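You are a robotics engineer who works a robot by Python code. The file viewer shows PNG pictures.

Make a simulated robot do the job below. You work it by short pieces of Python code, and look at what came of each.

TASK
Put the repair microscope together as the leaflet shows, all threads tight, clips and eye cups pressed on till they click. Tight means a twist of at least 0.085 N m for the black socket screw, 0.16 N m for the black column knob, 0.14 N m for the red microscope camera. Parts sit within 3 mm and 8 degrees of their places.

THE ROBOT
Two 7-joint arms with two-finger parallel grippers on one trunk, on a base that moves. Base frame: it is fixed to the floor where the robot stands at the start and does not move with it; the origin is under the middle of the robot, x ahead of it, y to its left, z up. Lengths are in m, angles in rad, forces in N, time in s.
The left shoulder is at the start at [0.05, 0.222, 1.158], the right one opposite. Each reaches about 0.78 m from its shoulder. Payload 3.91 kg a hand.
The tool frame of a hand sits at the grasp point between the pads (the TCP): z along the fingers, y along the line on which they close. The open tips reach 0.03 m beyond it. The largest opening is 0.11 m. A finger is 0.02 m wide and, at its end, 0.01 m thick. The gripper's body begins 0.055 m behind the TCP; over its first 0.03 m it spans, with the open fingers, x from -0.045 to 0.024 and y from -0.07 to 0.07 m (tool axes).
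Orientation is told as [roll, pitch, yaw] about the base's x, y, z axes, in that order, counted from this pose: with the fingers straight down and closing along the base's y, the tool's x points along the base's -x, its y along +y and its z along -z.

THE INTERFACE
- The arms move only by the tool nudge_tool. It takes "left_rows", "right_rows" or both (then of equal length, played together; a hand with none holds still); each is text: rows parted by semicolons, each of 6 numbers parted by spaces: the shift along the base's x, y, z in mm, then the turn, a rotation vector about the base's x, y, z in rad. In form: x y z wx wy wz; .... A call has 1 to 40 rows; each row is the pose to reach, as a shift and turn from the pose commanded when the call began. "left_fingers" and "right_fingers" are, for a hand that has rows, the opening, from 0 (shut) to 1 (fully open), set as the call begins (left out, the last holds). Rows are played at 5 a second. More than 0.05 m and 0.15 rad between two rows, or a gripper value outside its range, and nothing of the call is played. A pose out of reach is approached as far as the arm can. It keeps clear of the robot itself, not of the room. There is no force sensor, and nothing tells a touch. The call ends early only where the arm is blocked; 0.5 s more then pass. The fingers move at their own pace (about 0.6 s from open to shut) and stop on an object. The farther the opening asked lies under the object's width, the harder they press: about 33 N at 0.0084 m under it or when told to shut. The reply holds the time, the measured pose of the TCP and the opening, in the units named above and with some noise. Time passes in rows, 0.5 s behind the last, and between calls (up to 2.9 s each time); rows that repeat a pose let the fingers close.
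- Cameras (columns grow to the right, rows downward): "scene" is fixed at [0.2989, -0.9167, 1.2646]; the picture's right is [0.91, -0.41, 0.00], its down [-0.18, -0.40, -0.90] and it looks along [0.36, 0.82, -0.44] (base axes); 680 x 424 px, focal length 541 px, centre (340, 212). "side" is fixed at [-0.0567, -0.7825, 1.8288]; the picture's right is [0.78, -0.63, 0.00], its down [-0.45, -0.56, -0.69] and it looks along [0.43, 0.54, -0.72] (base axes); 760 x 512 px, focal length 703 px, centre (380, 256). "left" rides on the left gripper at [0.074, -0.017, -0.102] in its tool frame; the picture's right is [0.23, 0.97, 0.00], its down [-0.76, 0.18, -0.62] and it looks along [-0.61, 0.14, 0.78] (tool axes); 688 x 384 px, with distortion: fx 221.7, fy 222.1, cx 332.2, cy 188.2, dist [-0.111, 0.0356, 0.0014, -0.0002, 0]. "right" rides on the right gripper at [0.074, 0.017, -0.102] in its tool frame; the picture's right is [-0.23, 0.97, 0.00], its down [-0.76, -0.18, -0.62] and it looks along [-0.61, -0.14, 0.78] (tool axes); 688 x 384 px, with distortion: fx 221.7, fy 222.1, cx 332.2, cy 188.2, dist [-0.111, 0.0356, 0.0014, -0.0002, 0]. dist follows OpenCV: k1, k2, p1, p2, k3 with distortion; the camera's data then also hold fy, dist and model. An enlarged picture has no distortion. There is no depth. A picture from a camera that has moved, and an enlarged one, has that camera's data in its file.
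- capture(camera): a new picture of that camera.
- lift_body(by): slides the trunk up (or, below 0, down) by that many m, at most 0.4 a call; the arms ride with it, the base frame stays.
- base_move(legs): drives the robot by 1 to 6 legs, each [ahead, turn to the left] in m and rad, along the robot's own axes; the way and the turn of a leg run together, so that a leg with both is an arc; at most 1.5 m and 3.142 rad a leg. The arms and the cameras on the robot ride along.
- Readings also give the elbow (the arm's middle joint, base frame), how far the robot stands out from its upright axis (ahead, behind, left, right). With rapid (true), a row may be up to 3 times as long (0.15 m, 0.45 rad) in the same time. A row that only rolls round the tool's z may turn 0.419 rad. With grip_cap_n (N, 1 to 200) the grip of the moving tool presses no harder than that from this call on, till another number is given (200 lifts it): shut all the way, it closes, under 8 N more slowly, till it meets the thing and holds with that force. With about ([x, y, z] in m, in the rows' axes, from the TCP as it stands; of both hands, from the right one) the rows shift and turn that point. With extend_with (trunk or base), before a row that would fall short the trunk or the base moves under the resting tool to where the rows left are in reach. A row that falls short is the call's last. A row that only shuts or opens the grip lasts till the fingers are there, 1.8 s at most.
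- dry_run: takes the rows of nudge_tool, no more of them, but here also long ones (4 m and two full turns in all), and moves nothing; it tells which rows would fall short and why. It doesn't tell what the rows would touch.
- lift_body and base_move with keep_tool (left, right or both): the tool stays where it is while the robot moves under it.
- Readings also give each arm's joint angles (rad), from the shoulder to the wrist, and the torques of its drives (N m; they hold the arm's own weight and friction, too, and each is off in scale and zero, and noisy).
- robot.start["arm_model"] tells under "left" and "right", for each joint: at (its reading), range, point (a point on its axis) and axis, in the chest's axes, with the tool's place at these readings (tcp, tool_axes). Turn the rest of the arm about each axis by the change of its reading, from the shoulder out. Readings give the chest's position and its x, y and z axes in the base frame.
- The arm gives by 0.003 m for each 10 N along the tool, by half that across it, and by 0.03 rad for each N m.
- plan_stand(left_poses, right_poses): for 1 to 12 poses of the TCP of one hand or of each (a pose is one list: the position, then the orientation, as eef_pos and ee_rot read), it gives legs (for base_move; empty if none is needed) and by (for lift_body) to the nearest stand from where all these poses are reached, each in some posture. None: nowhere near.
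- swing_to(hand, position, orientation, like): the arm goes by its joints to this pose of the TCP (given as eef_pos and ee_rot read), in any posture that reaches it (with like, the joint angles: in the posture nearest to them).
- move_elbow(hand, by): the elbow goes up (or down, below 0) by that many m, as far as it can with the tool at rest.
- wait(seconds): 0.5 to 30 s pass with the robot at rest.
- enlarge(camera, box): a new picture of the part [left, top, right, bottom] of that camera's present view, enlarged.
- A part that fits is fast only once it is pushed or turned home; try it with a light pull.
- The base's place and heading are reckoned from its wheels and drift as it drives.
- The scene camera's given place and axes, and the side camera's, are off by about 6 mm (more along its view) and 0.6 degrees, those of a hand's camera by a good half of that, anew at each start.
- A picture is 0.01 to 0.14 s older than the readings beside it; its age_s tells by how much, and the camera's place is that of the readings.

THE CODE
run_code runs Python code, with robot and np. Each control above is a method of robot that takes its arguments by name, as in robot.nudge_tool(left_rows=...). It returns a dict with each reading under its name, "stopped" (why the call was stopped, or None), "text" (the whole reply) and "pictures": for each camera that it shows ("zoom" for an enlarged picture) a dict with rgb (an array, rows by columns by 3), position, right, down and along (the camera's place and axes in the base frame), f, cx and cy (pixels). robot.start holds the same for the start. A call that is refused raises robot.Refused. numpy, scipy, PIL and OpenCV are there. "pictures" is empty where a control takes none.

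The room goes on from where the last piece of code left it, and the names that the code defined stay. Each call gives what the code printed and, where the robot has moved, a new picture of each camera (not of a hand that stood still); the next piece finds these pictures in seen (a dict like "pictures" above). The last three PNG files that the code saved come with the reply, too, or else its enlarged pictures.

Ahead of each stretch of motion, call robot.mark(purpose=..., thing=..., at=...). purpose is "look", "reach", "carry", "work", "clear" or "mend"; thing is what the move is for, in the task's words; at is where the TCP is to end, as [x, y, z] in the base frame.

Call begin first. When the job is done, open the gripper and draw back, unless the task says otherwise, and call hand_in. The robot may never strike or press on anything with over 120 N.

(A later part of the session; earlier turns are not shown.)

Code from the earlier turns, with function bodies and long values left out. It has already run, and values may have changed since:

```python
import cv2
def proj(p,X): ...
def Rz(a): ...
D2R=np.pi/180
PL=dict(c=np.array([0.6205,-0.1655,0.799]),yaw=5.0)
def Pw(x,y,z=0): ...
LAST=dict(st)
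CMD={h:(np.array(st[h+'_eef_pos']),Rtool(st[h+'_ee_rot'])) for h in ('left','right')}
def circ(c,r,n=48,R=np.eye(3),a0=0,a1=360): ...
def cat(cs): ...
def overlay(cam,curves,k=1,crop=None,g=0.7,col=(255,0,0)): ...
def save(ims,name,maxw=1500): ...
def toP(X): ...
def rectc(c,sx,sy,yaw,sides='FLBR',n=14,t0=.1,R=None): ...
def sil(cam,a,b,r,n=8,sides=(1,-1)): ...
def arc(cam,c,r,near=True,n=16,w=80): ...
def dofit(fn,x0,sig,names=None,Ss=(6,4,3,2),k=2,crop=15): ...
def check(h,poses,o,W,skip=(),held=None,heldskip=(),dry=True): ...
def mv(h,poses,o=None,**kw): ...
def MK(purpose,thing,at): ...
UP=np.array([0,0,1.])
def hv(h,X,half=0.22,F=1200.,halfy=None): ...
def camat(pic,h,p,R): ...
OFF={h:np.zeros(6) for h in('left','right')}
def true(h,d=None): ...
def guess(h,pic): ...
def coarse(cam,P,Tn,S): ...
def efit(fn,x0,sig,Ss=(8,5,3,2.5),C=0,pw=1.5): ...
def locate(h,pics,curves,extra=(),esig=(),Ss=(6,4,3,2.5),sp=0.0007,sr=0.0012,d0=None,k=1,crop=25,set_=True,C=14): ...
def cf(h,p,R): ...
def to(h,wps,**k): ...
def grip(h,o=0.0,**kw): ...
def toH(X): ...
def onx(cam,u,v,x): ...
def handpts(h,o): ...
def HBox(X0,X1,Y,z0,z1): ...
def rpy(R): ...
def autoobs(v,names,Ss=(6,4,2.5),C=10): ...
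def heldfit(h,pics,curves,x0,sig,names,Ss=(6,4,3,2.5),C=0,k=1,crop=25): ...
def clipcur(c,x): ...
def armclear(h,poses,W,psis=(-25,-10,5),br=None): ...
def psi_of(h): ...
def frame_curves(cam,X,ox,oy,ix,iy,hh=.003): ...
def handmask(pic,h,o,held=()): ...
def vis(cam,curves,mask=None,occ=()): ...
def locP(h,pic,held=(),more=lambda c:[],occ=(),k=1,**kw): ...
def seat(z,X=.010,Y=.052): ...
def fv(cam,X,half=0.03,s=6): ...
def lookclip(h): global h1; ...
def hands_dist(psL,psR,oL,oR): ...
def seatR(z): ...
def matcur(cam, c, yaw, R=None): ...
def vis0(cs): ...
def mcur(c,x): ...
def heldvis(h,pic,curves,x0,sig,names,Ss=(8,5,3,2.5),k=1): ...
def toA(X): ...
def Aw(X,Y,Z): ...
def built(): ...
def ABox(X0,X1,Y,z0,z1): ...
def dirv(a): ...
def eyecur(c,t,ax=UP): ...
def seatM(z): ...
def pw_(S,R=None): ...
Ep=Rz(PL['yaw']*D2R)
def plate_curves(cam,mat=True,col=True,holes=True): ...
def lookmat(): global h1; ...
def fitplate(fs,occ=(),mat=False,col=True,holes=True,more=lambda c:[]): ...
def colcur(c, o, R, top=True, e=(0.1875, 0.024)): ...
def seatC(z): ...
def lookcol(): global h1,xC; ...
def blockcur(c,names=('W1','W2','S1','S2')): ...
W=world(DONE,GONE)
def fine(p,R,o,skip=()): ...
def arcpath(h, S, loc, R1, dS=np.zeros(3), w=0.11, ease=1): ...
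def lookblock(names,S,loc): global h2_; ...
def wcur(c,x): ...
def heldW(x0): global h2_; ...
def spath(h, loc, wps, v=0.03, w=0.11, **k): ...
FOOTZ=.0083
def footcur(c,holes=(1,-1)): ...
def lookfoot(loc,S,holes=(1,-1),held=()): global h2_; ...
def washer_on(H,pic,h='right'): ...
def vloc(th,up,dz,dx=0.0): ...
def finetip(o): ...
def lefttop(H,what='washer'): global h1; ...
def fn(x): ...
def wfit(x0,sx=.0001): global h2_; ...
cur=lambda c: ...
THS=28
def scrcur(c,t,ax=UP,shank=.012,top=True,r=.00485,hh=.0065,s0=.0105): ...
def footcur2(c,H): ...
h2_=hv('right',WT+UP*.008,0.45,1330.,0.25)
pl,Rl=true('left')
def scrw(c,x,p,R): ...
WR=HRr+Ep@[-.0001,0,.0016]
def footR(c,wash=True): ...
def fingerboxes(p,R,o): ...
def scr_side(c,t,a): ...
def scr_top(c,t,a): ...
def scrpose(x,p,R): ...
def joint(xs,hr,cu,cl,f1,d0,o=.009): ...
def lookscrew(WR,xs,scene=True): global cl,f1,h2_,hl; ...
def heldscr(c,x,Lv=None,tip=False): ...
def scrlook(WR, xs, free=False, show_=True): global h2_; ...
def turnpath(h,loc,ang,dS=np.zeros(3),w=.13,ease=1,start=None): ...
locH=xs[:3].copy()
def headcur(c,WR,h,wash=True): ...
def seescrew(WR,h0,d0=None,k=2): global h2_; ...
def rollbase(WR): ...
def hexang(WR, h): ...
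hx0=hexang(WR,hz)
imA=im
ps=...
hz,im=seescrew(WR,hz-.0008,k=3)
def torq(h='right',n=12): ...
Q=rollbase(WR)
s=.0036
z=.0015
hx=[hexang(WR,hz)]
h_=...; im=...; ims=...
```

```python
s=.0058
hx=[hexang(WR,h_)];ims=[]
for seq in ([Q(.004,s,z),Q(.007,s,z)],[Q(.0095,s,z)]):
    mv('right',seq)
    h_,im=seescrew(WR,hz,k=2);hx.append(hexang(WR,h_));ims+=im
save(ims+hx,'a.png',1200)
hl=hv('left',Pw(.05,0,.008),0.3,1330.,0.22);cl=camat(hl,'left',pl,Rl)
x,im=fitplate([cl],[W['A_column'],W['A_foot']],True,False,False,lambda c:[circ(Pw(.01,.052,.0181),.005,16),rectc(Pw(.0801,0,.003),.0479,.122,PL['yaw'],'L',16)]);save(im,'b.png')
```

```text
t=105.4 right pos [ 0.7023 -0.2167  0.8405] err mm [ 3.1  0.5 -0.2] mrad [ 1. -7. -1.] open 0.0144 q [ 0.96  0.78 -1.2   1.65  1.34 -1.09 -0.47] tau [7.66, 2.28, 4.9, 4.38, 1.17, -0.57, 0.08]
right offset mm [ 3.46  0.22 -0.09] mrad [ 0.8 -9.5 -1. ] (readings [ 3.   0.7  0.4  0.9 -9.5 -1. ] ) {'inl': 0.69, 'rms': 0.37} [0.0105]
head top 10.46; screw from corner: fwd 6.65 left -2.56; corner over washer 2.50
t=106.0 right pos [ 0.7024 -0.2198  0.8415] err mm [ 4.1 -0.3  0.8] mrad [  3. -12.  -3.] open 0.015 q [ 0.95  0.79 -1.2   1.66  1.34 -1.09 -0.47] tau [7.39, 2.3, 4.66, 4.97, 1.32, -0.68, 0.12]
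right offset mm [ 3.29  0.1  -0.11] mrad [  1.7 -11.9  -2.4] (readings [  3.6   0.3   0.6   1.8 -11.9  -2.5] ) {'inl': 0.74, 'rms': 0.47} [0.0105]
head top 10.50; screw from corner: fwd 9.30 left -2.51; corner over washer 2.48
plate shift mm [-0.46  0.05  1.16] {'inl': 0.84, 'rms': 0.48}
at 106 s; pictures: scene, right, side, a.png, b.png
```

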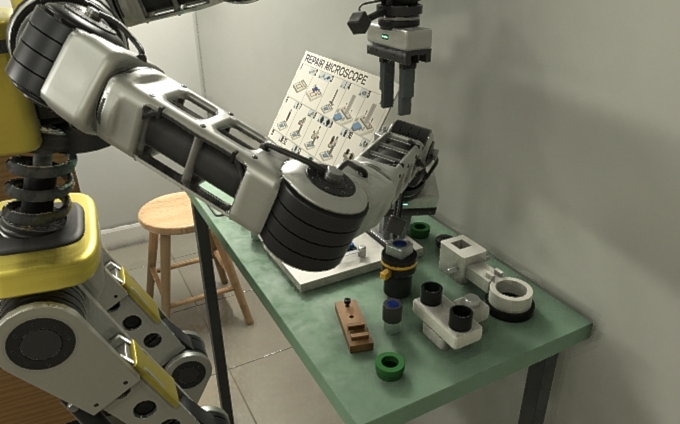

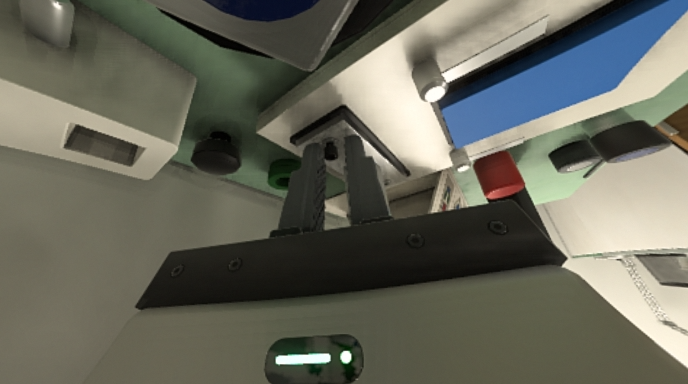

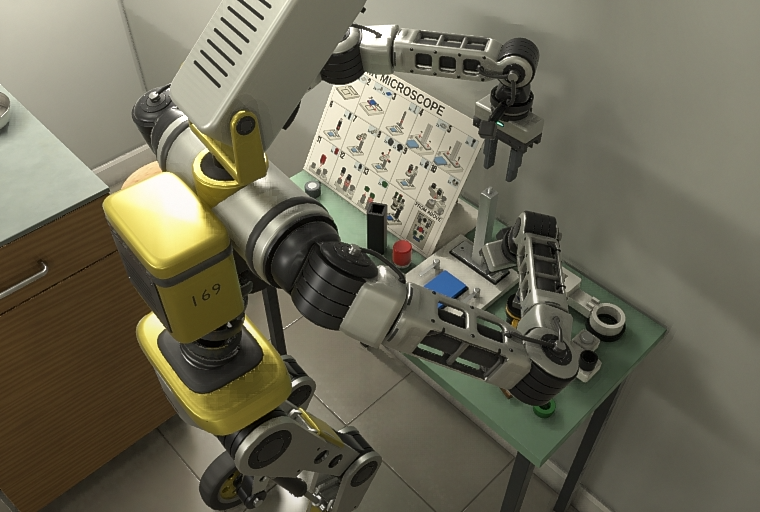

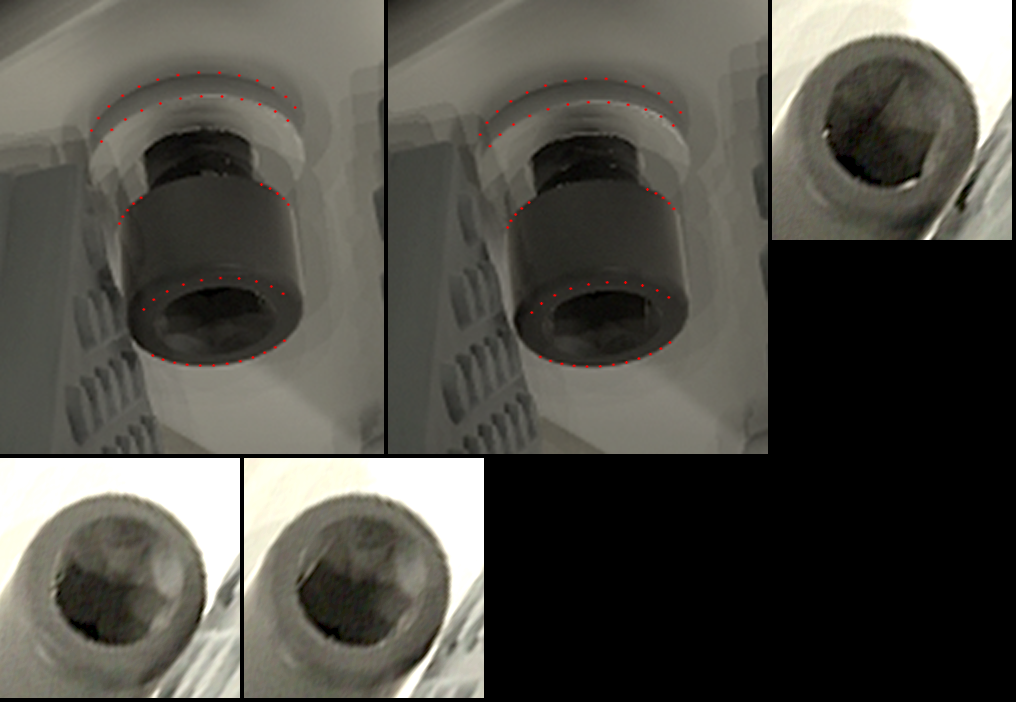

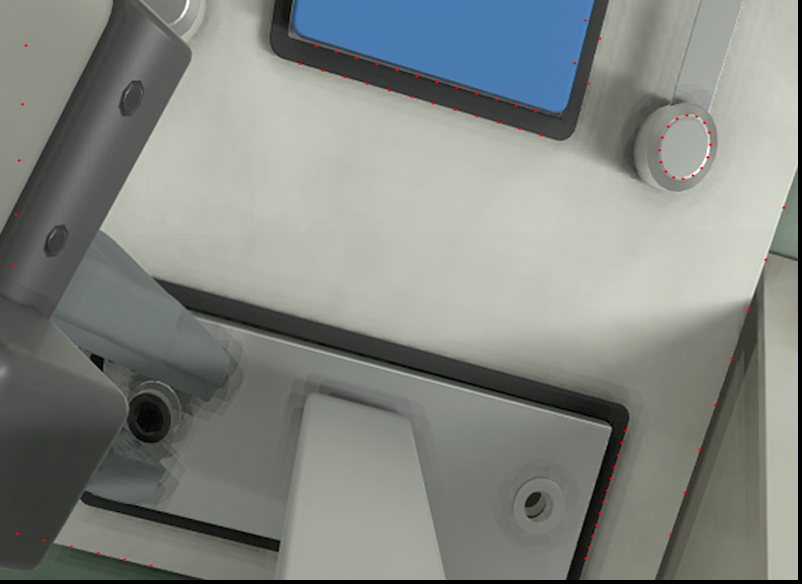

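```python
def rollrows(Q,top,z,s,th,n,first=1,fwdmax=.015,ext=.001):
    ps=[];t=np.tan(th*D2R);side=first
    for k in range(n):
        d=top-z-.0017;a=min(d/t,fwdmax)+ext;b=-d*t-ext
        x0,x1=(b,a) if side>0 else (a,b)
        if ps: x0=xl
        ps+=[Q(x0,side*s,z),Q((x0+x1)/2,side*s,z),Q(x1,side*s,z)];xl=x1
        top-=max(abs(x1-x0)-.003,0)/.0305*.001;side=-side
    return ps,xl,top
s=.0075;z=.001
ps,xl,tp=rollrows(Q,.0104,z,s,THS,4,first=-1)
ps=[Q(.0135,s,z)]+ps+[Q(xl,0,z)];print(xl,tp)
check('right',ps,.0137,W,dry=False)
mv('right',ps)
hz,im=seescrew(WR,tp,k=3);save(im+[hexang(WR,hz)],'a.png')
def platecheck():
    global hl,cl
    hl=hv('left',Pw(.05,0,.008),0.3,1330.,0.22);cl=camat(hl,'left',pl,Rl)
    return fitplate([cl],[W['A_column'],W['A_foot']]+fingerboxes(*true('right'),.014)+[dict(k='box',p=true('right')[0]-true('right')[1][:,2]*.13,R=true('right')[1],h=np.array([.05,.06,.08]))],True,False,False,lambda c:[circ(Pw(.01,.052,.0181),.005,16),rectc(Pw(.0801,0,.003),.0479,.122,PL['yaw'],'L',16)])
x,im=platecheck();save(im,'b.png')
```

```text
0.012400543928627966 0.00830601278424532
right 14 rows; hand clearance (np.float64(4.2), 'tip', 'A_column') at row 5.0; 
t=109.3 right pos [ 0.7021 -0.2245  0.8395] err mm [-0.7 -0.3 -0.7] mrad [0. 3. 2.] open 0.0134 q [ 0.96  0.8  -1.21  1.64  1.37 -1.09 -0.49] tau [10.63, 2.19, 6.51, 2.74, 0.41, 0.27, 0.04]
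right offset mm [-1.61 -0.43 -1.69] mrad [-0.1  1.7  2.5] (readings [-1.3 -0.1 -0.9 -0.   1.6  2.5] ) {'inl': 0.62, 'rms': 0.4} [0.008]
head top 7.95; screw from corner: fwd 14.45 left -1.83; corner over washer 0.37
plate shift mm [0.02 0.02 0.23] {'inl': 0.91, 'rms': 0.44}
at 109 s; pictures: scene, right, side, a.png, b.png
```

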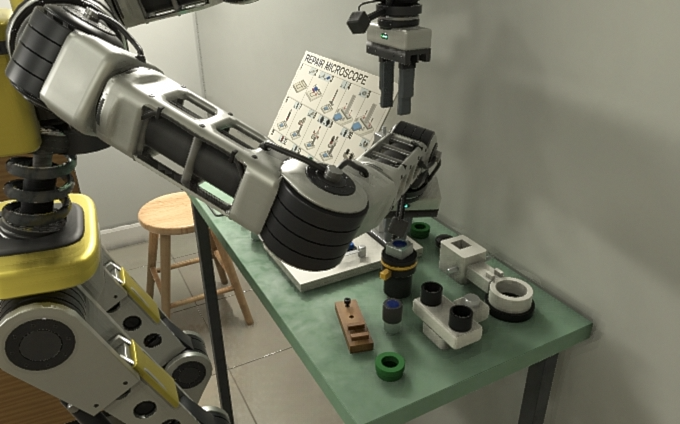

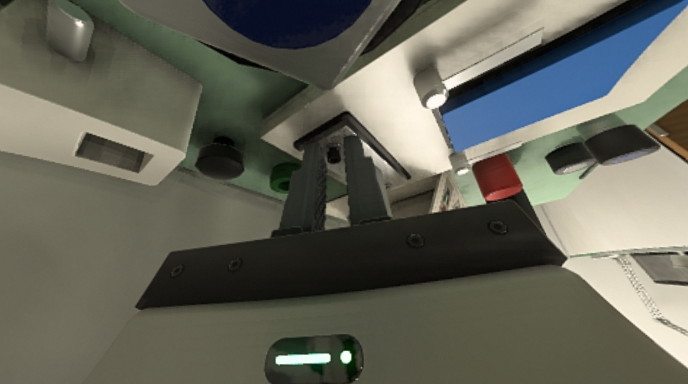

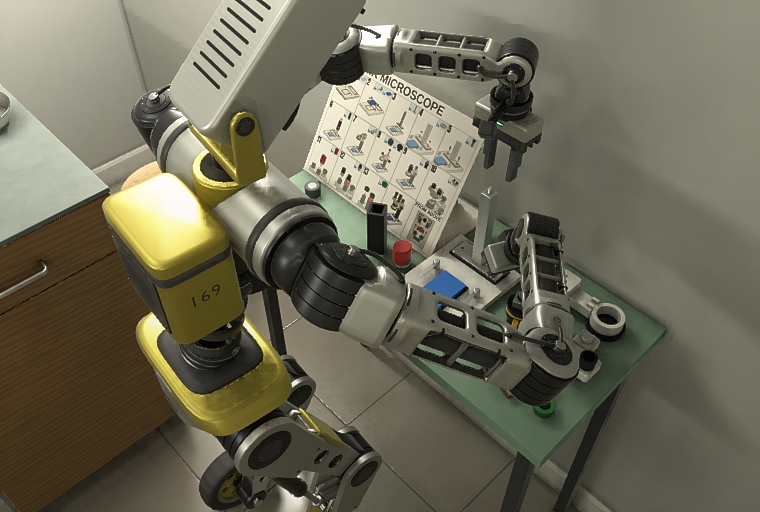

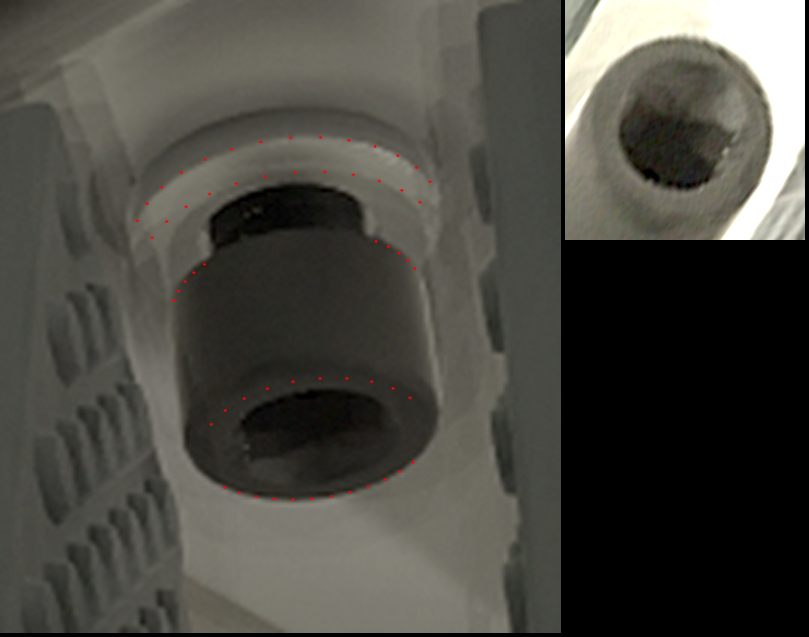

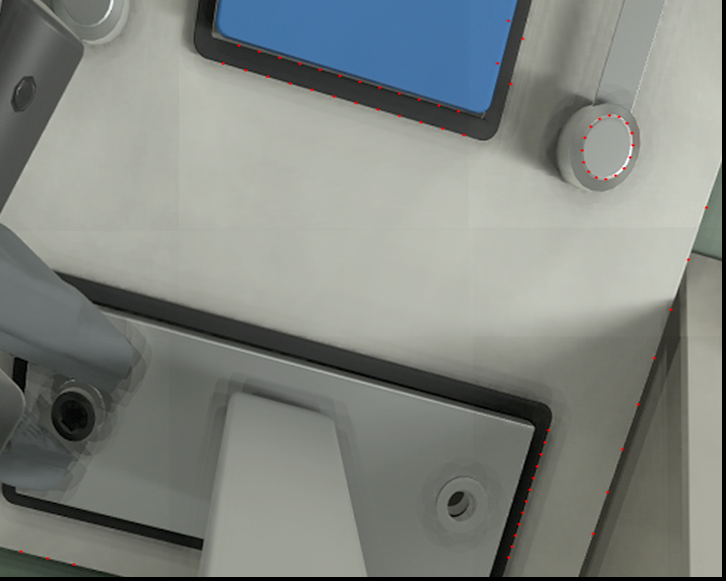

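```python
from scipy.ndimage import map_coordinates,gaussian_filter
def seescrew(WR,h0,k=2,new=True):
    global h2_
    if new: h2_=hv('right',WR+UP*.005,0.11,1330.,0.11)
    d0=guess('right',h2_);G=gaussian_filter(h2_['rgb'].astype(float).mean(2),1.)
    p,R=true('right',d0);c=camat(h2_,'right',p,R)
    def score(cs,du,dv):
        P,Tn=cat(cs);uv=proj(c,P);t=proj(c,P+Tn*1e-4)-uv;t/=np.linalg.norm(t,axis=1)[:,None];n=np.c_[-t[:,1],t[:,0]]
        U=uv[None,None]+np.stack(np.meshgrid(du,dv,indexing='ij'),-1)[:,:,None]
        s_=lambda X:np.log(map_coordinates(G,[X[...,1],X[...,0]],order=1,mode='nearest')+8)
        return np.abs(s_(U+1.5*n)-s_(U-1.5*n)).mean(-1)
    du=np.arange(-22,23.);dv=np.arange(-26,27.);best=(-1,)
    for h in np.arange(max(.0058,h0-.0025),h0+.0026,.0002):
        t=WR+UP*h;sc=score(headcur(c,WR,h,False)[:3]+[sil(c,t-UP*.001,t-UP*.0055,.00485,6)],du,dv)*2+score(headcur(c,WR,h)[4:],du,dv)*2
        if h>.0078: sc=sc+score([arc(c,WR,.00325,True,10,45)],du,dv)*.7
        i,j=np.unravel_index(sc.argmax(),sc.shape)
        if sc[i,j]>best[0]: best=(sc[i,j],h,du[i],dv[j])
    D=np.linalg.norm(WR-c['position']);d0[:3]-=(c['right']*best[2]+c['down']*best[3])*D/c['f']
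    e,im=locate('right',h2_,lambda c,e:headcur(c,WR,e[0]),[best[1]],[.0003],Ss=(3,2,2),d0=d0,crop=45,k=k,C=0)
    p,R=true('right');f=R[:,2]*[1,1,0];f=f/np.linalg.norm(f);v=WR+UP*e[0]-(p+R@[.01,0,.03])
    print('head top %.2f (coarse %.1f); screw from corner: fwd %.2f left %.2f; corner over washer %.2f'%(e[0]*1000,best[1]*1000,v@f*1000,v@np.cross(UP,f)*1000,(e[0]-v[2])*1000))
    return e[0],im
hz,im=seescrew(WR,.009,k=3,new=False);save(im,'a.png')
```

```text
right offset mm [-1.28  0.26 -0.75] mrad [-0.1  1.6  2.5] (readings [-1.4  0.1 -0.7 -0.   1.6  2.5] ) {'inl': 0.81, 'rms': 0.41} [0.0093]
head top 9.35 (coarse 9.3); screw from corner: fwd 13.68 left -1.75; corner over washer 1.31
at 109 s; pictures: a.png
```

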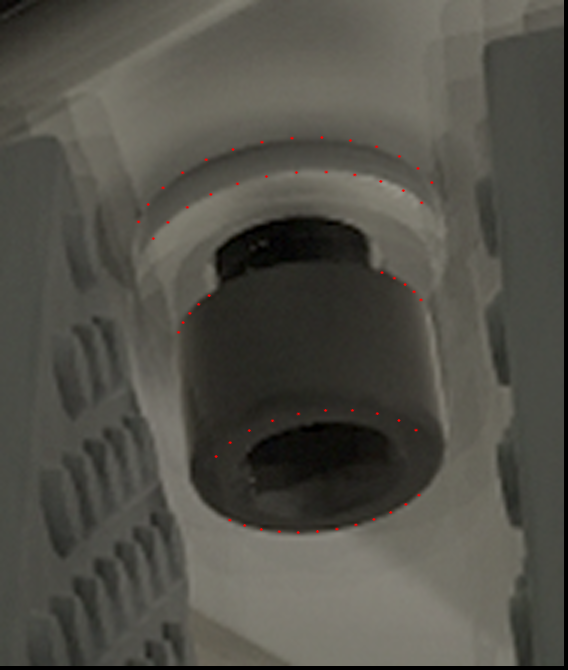

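```python
OFF['right']=np.array([-.0002,.0004,-.0007,-.001,.001,.0025]);Q=rollbase(WR)
s=.0082;z=.0008
def rollrows(Q,top,z,s,th,n,first=1,fwdmax=.015,ext=.001,eff=.75):
    ps=[];t=np.tan(th*D2R);side=first
    for k in range(n):
        d=top-z-.0017;a=min(d/t,fwdmax)+ext;b=-d*t-ext
        x0,x1=(b,a) if side>0 else (a,b)
        if ps: x0=xl
        ps+=[Q(x0,side*s,z),Q((x0+x1)/2,side*s,z),Q(x1,side*s,z)];xl=x1
        top=max(.0061,top-eff*max(abs(x1-x0)-.003,0)/.0305*.001);side=-side
    return ps,xl,top
ps,xl,tp=rollrows(Q,hz,z,s,THS,9,first=-1)
ps=ps+[Q(xl+.001,0,z)];print(xl,tp)
mv('right',ps)
hz,im=seescrew(WR,tp,k=3);save(im+[hexang(WR,hz)],'a.png')
x,im=platecheck()
```

```text
-0.003290433121160929 0.006565196125832304
t=115.3 right pos [ 0.7087 -0.2106  0.8392] err mm [ 0.  -0.8 -0.4] mrad [0. 3. 3.] open 0.0134 q [ 0.96  0.75 -1.2   1.61  1.35 -1.1  -0.48] tau [9.96, 2.75, 6.32, 3.38, 0.22, 0.45, 0.14]
right offset mm [ 0.34 -0.05 -0.37] mrad [-1.1  2.5  3.5] (readings [ 0.2 -0.3 -0.1 -1.   2.5  3.5] ) {'inl': 0.64, 'rms': 0.48} [0.008]
head top 7.99 (coarse 8.0); screw from corner: fwd -2.03 left 0.62; corner over washer 1.13
plate shift mm [-0.24 -0.13 -0.64] {'inl': 0.91, 'rms': 0.45}
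at 115 s; pictures: scene, right, side, a.png
```

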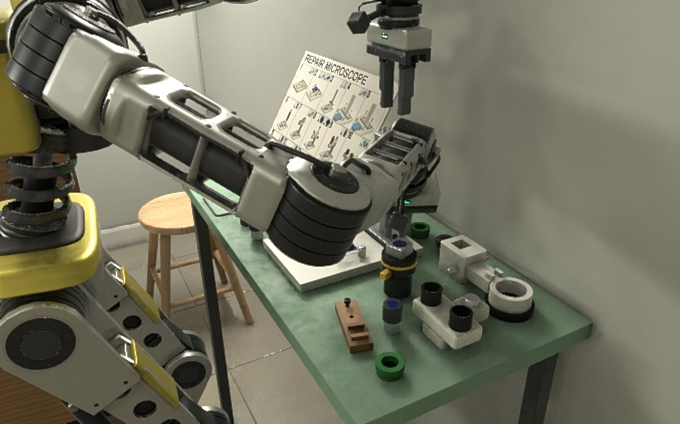

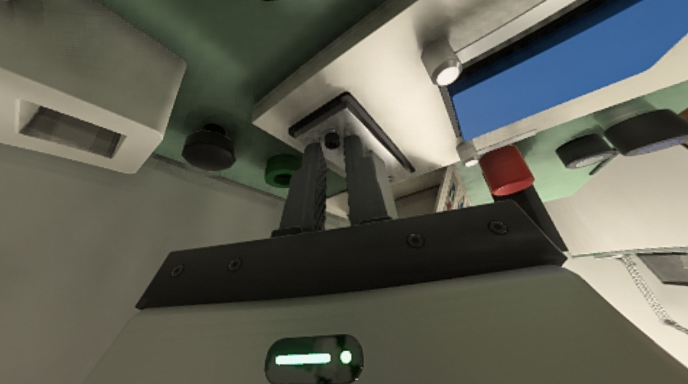

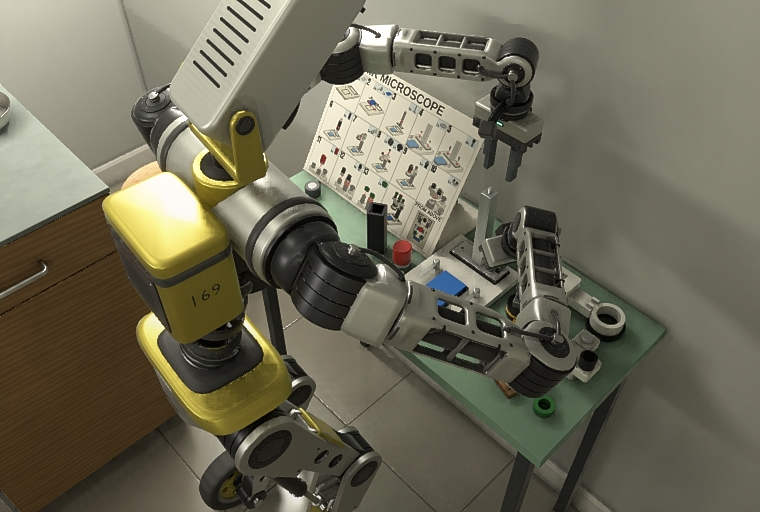

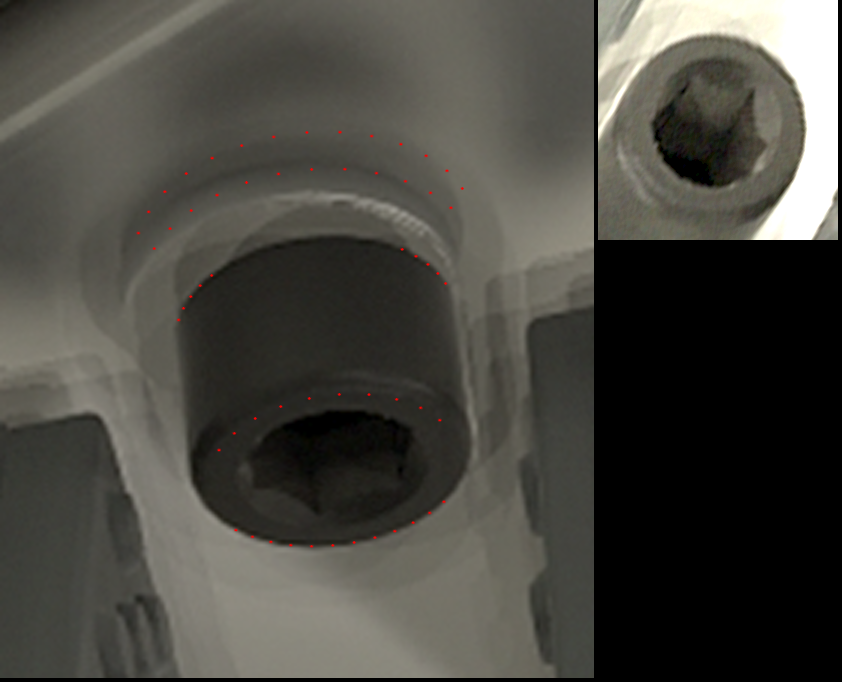

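```python
z=.0009
ps,xl,tp=rollrows(Q,.0071,z,s,THS,7,first=1)
ps=ps+[Q(xl-.001,0,z),Q(.002,0,z)];print(xl,tp)
mv('right',ps)
h2_=hv('right',WR+UP*.005,0.3,1330.,0.2)
def footR2(c):
    o=Pw(.08,0,FOOTZ);R=Rz(PL['yaw']*D2R)
    return [rectc(o-UP*.0003,.0396,.1136,0,'FRB',30,.03,R=R)]
p,R=true('right',guess('right',h2_));c=camat(h2_,'right',p,R)
save([overlay(c,footR2(c)+headcur(c,WR,.0061),2)],'a.png',1700)
```

```text
0.0075825426287121625 0.0061
t=120.2 right pos [ 0.708  -0.2129  0.8402] err mm [0.7 1.  0.5] mrad [-0.  2.  2.] open 0.0134 q [ 0.97  0.76 -1.21  1.62  1.36 -1.1  -0.48] tau [10.81, 2.32, 6.18, 2.82, 0.24, 0.28, 0.12]
at 120 s; pictures: scene, right, side, a.png
```

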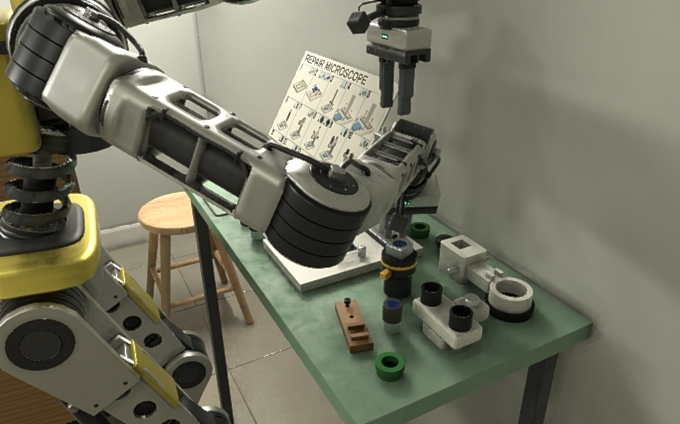

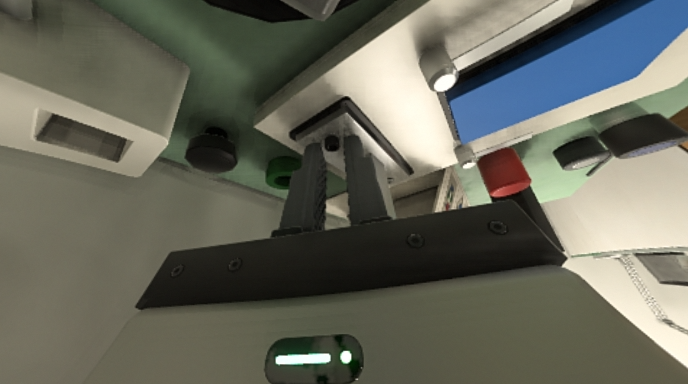

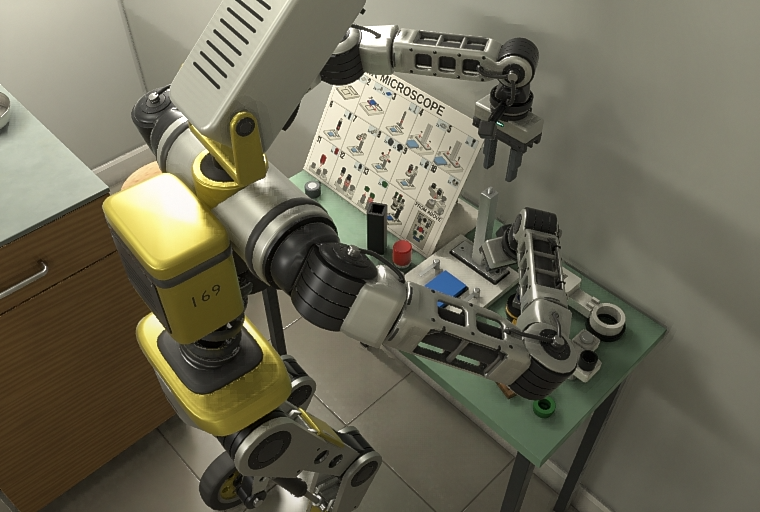

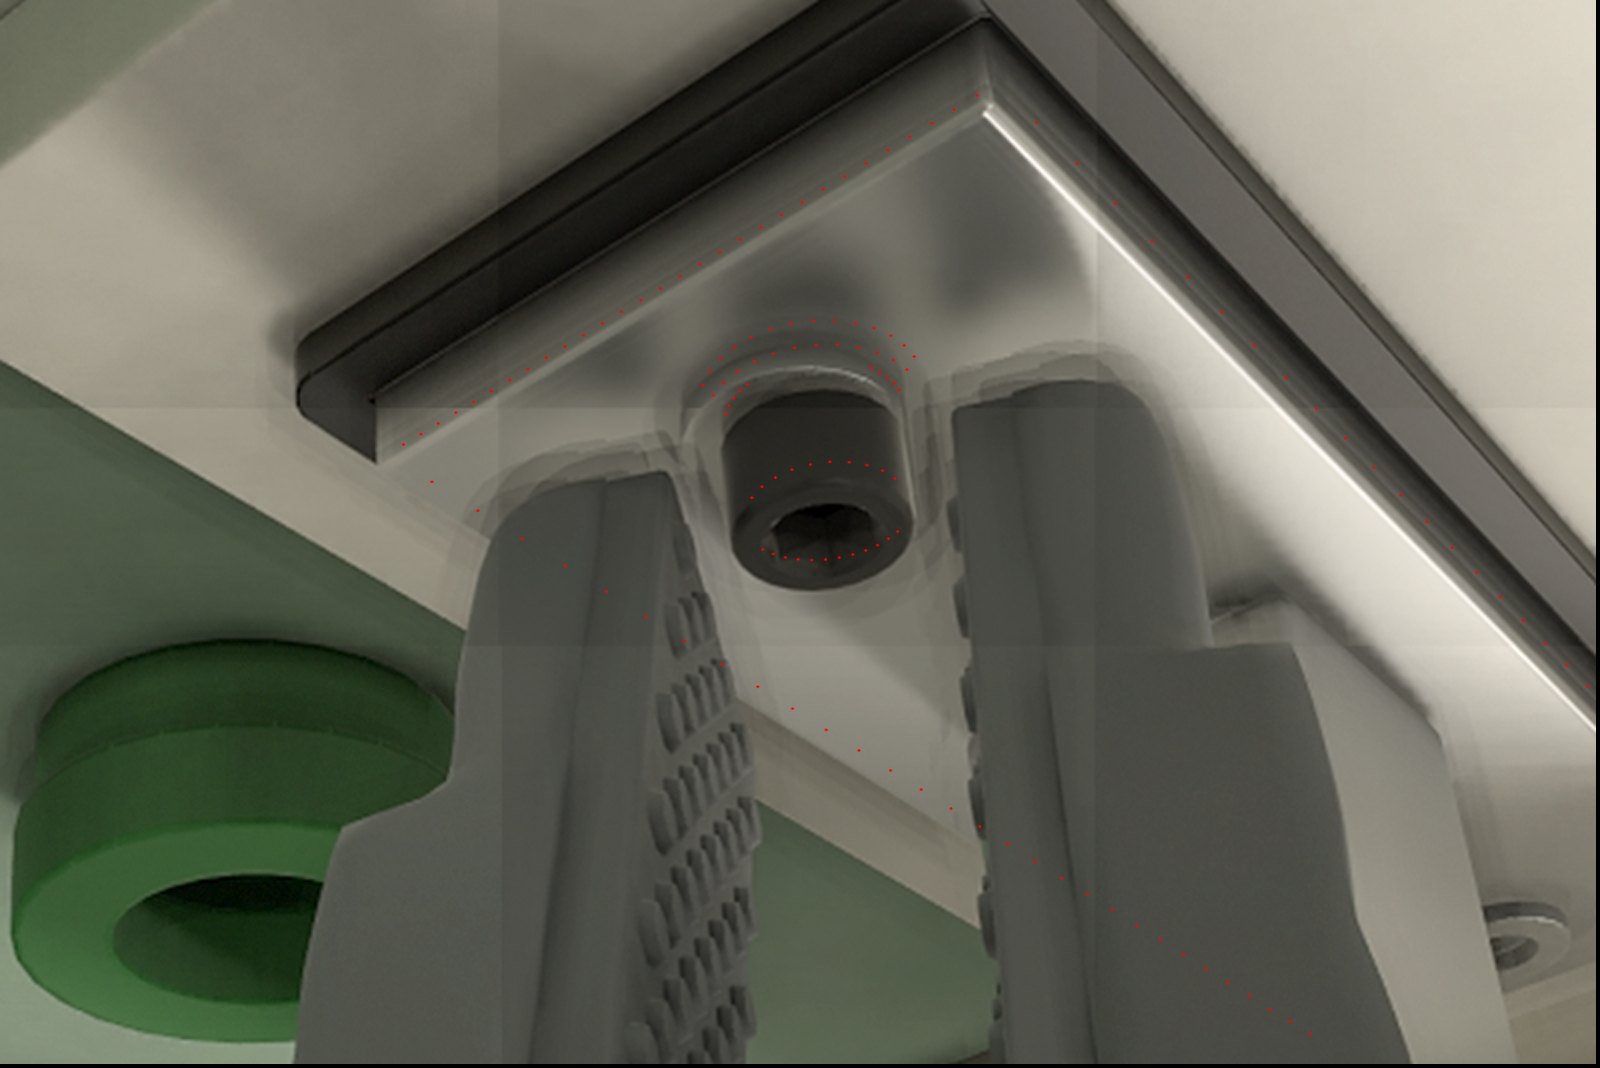

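```python
def headonly(c,WR,h):
    t=WR+UP*h;d=c['position']-t;az=np.arctan2(d[1],d[0])/D2R
    return [circ(t-UP*.0004,.00475,14,a0=az+120,a1=az+240),circ(t-UP*.0061,.00485,14 if h<.0078 else 6,a0=az-72,a1=az+(72 if h<.0078 else -42)),sil(c,t-UP*.001,t-UP*.0055,.00485,6)]
def frameR(c):
    R=Rz(PL['yaw']*D2R)
    return [rectc(Pw(.08,0,0),.0479,.122,0,'FR',50,.04,R=R),rectc(Pw(.08,0,FOOTZ-.00015),.0397,.1137,0,'FR',50,.03,R=R)]
hm=handmask(h2_,'right',.0134);cu=vis(c,frameR(c),hm,[W['A_column']])
e,im=locate('right',h2_,lambda c,e:[cu],crop=10,C=16)
p,R=true('right');c=camat(h2_,'right',p,R)
x,im2=dofit(lambda x:[(c,cat(headonly(c,WR+R[:,1]*x[1],x[0])))],[.0068,0],[.001,.0005],'h side',Ss=(8,5,3,2),k=3,crop=50)
save(im+im2+[hexang(WR,x[0])],'a.png')
```

```text
right offset mm [-0.32  1.09 -0.51] mrad [-2.1  0.4  3.3] (readings [ 0.3  1.1 -0.2 -1.7  0.4  2.3] ) {'inl': 0.93, 'rms': 0.3} 
{'inl': 0.85, 'rms': 0.34} h=0.0074 side=0.0003
at 120 s; pictures: a.png
```

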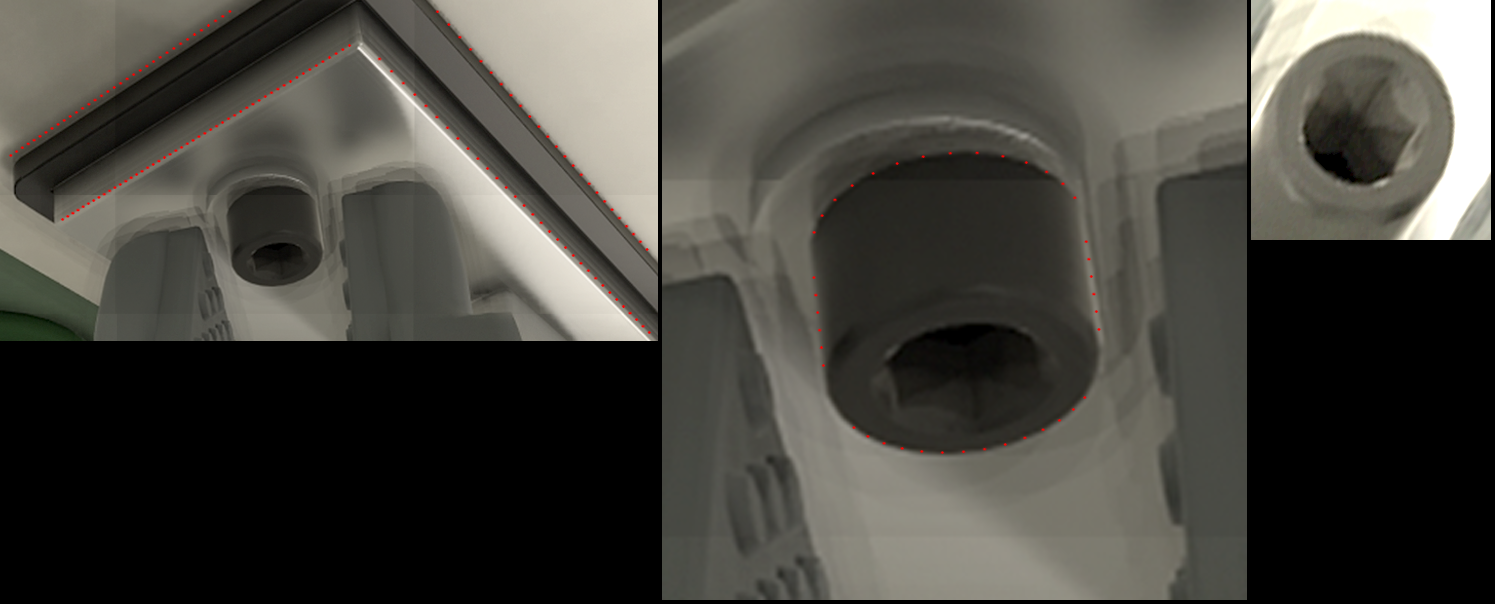

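```python
locG=vloc(THS,0,.0058,.0015)
TG=WR+UP*.0068
p,R=true('right');print(R.T@(TG-p)-locG)
ps=turnpath('right',locG,60,TG-(p+R@locG)+[-.0004,.0003,0],w=.14);check('right',ps,.0137,W,dry=False)
MK('work','black socket screw',ps[-1][0]);mv('right',ps)
def seescrew2(WR,h0,sides='FR',k=3,half=.3):
    global h2_
    h2_=hv('right',WR+UP*.003,half,1330.,0.2)
    p,R=true('right',guess('right',h2_));c=camat(h2_,'right',p,R);Rp=Rz(PL['yaw']*D2R)
    cp=toP(c['position']);sd=''.join(s_ for s_,ok in (('F',cp[0]<.05),('B',cp[0]>.11),('R',cp[1]<-.07),('L',cp[1]>.07)) if ok)
    cs=[rectc(Pw(.08,0,0),.0479,.122,0,sd,50,.04,R=Rp),rectc(Pw(.08,0,FOOTZ-.00015),.0397,.1137,0,'FRBL',50,.03,R=Rp)]
    cu=vis(c,cs,handmask(h2_,'right',LAST['right_opening']),[W['A_column']])
    e,im=locate('right',h2_,lambda c,e:[cu],crop=10,C=16)
    p,R=true('right');c=camat(h2_,'right',p,R)
    x,im2=dofit(lambda x:[(c,cat(headonly(c,WR+R[:,1]*x[1],x[0])[:2 if LAST['right_opening']<.011 else 3]))],[h0,0],[.001,.0005],'h side',Ss=(8,5,3,2),k=k,crop=50)
    f=R[:,2]*[1,1,0];f=f/np.linalg.norm(f);v=WR+R[:,1]*x[1]+UP*x[0]-(p+R@[.01,0,.03])
    print('head top %.2f; screw from corner: fwd %.2f left %.2f; corner over washer %.2f'%(x[0]*1000,v@f*1000,v@np.cross(UP,f)*1000,(x[0]-v[2])*1000))
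    return x[0],im+im2+[hexang(WR+R[:,1]*x[1],x[0])]
hz,im=seescrew2(WR,.007);save(im,'a.png',1700)
```

```text
[ 0.0002 -0.0003 -0.0001]
right 9 rows; hand clearance (np.float64(11.3), 'tip', 'A_column') at row 9.0; 
t=122.5 right pos [ 0.7131 -0.2116  0.8393] err mm [ 0.1  1.2 -0.4] mrad [-4. -0. -3.] open 0.0134 q [ 1.12  0.49 -1.26  1.11  1.64 -1.54 -1.71] tau [12.46, 1.6, 5.56, 2.89, 0.47, 0.01, 0.1]
right offset mm [ 0.81 -0.2   0.15] mrad [-3.1 -0.  -0.9] (readings [-0.3  1.3 -0.2 -3.   0.7 -1.8] ) {'inl': 0.64, 'rms': 0.4} 
{'inl': 0.82, 'rms': 0.44} h=0.0071 side=0.0001
head top 7.09; screw from corner: fwd 2.94 left -0.01; corner over washer 1.70
at 122 s; pictures: scene, right, side, a.png
```

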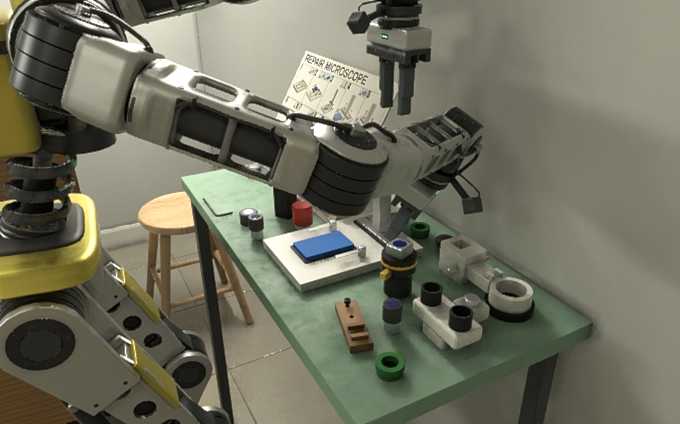

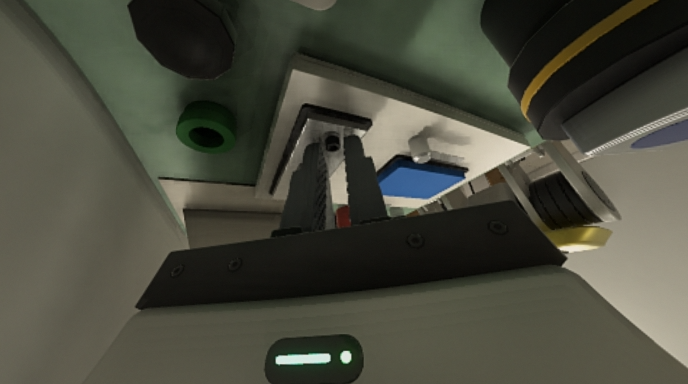

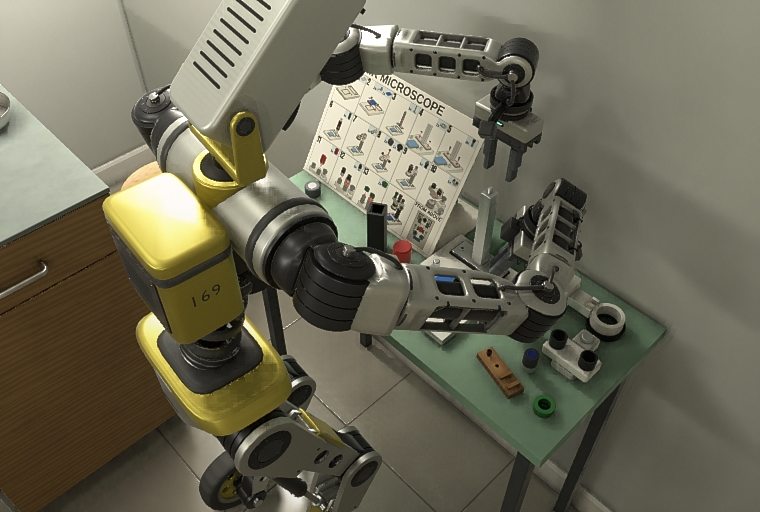

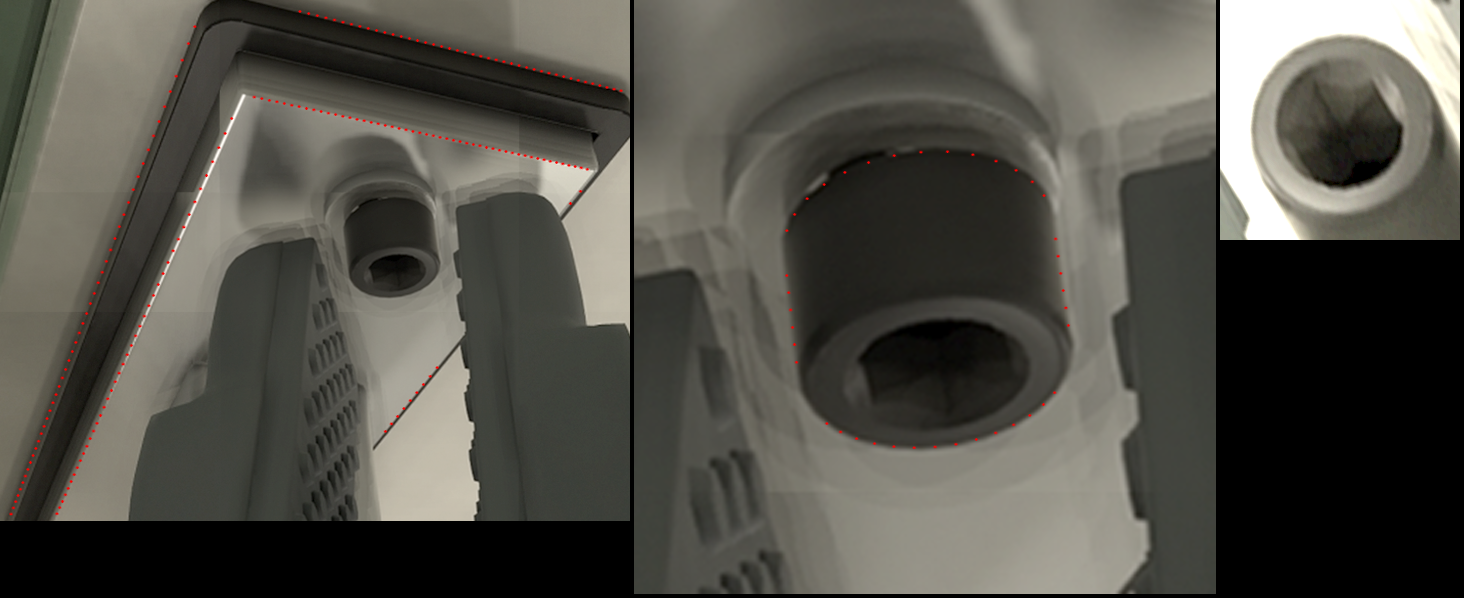

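```python
def inhand():
    global h2_
    p,R=true('right');hh=hv('right',p+R@locG,0.06,1330.,0.06);im=cv2.resize(hh['rgb'],None,fx=3,fy=3,interpolation=cv2.INTER_CUBIC).astype(float)
    return (255*np.clip(im/110,0,1)**.6).astype(np.uint8)
grip('right',0.0);i0=inhand()
ps=turnpath('right',locG,-110,[.0005,-.0003,-.0002]);check('right',ps,.009,W,dry=False)
mv('right',ps);i1=inhand()
hz,im=seescrew2(WR,.0068);save([i0,i1]+im,'a.png',1700)
```

```text
t=123.0 right pos [ 0.7129 -0.2117  0.8393] err mm [-0.1  1.1 -0.4] mrad [-3.  4.  1.] open 0.0083 q [ 1.12  0.49 -1.26  1.11  1.64 -1.54 -1.71] tau [12.7, 1.19, 5.8, 2.85, 0.63, 0.09, 0.1]
right 16 rows; hand clearance (np.float64(7.4), 'body', 'A_column') at row 16.0; 
t=126.6 right pos [ 0.7021 -0.2095  0.8397] err mm [-1.8  1.1  0.2] mrad [ 0. -4.  0.] open 0.0083 q [ 0.89  0.73 -1.21  1.84  0.76 -1.23  0.73] tau [9.98, 3.39, 7.06, 2.63, -0.76, -0.1, 0.13]
right offset mm [-1.41  1.65 -0.27] mrad [-0.6 -4.1  0.7] (readings [-1.4  0.8 -0.  -0.8 -4.2  0.8] ) {'inl': 0.8, 'rms': 0.28} 
{'inl': 0.61, 'rms': 0.43} h=0.0067 side=0.0006
head top 6.74; screw from corner: fwd 2.23 left -0.26; corner over washer 1.11
at 127 s; pictures: scene, right, side, a.png
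```

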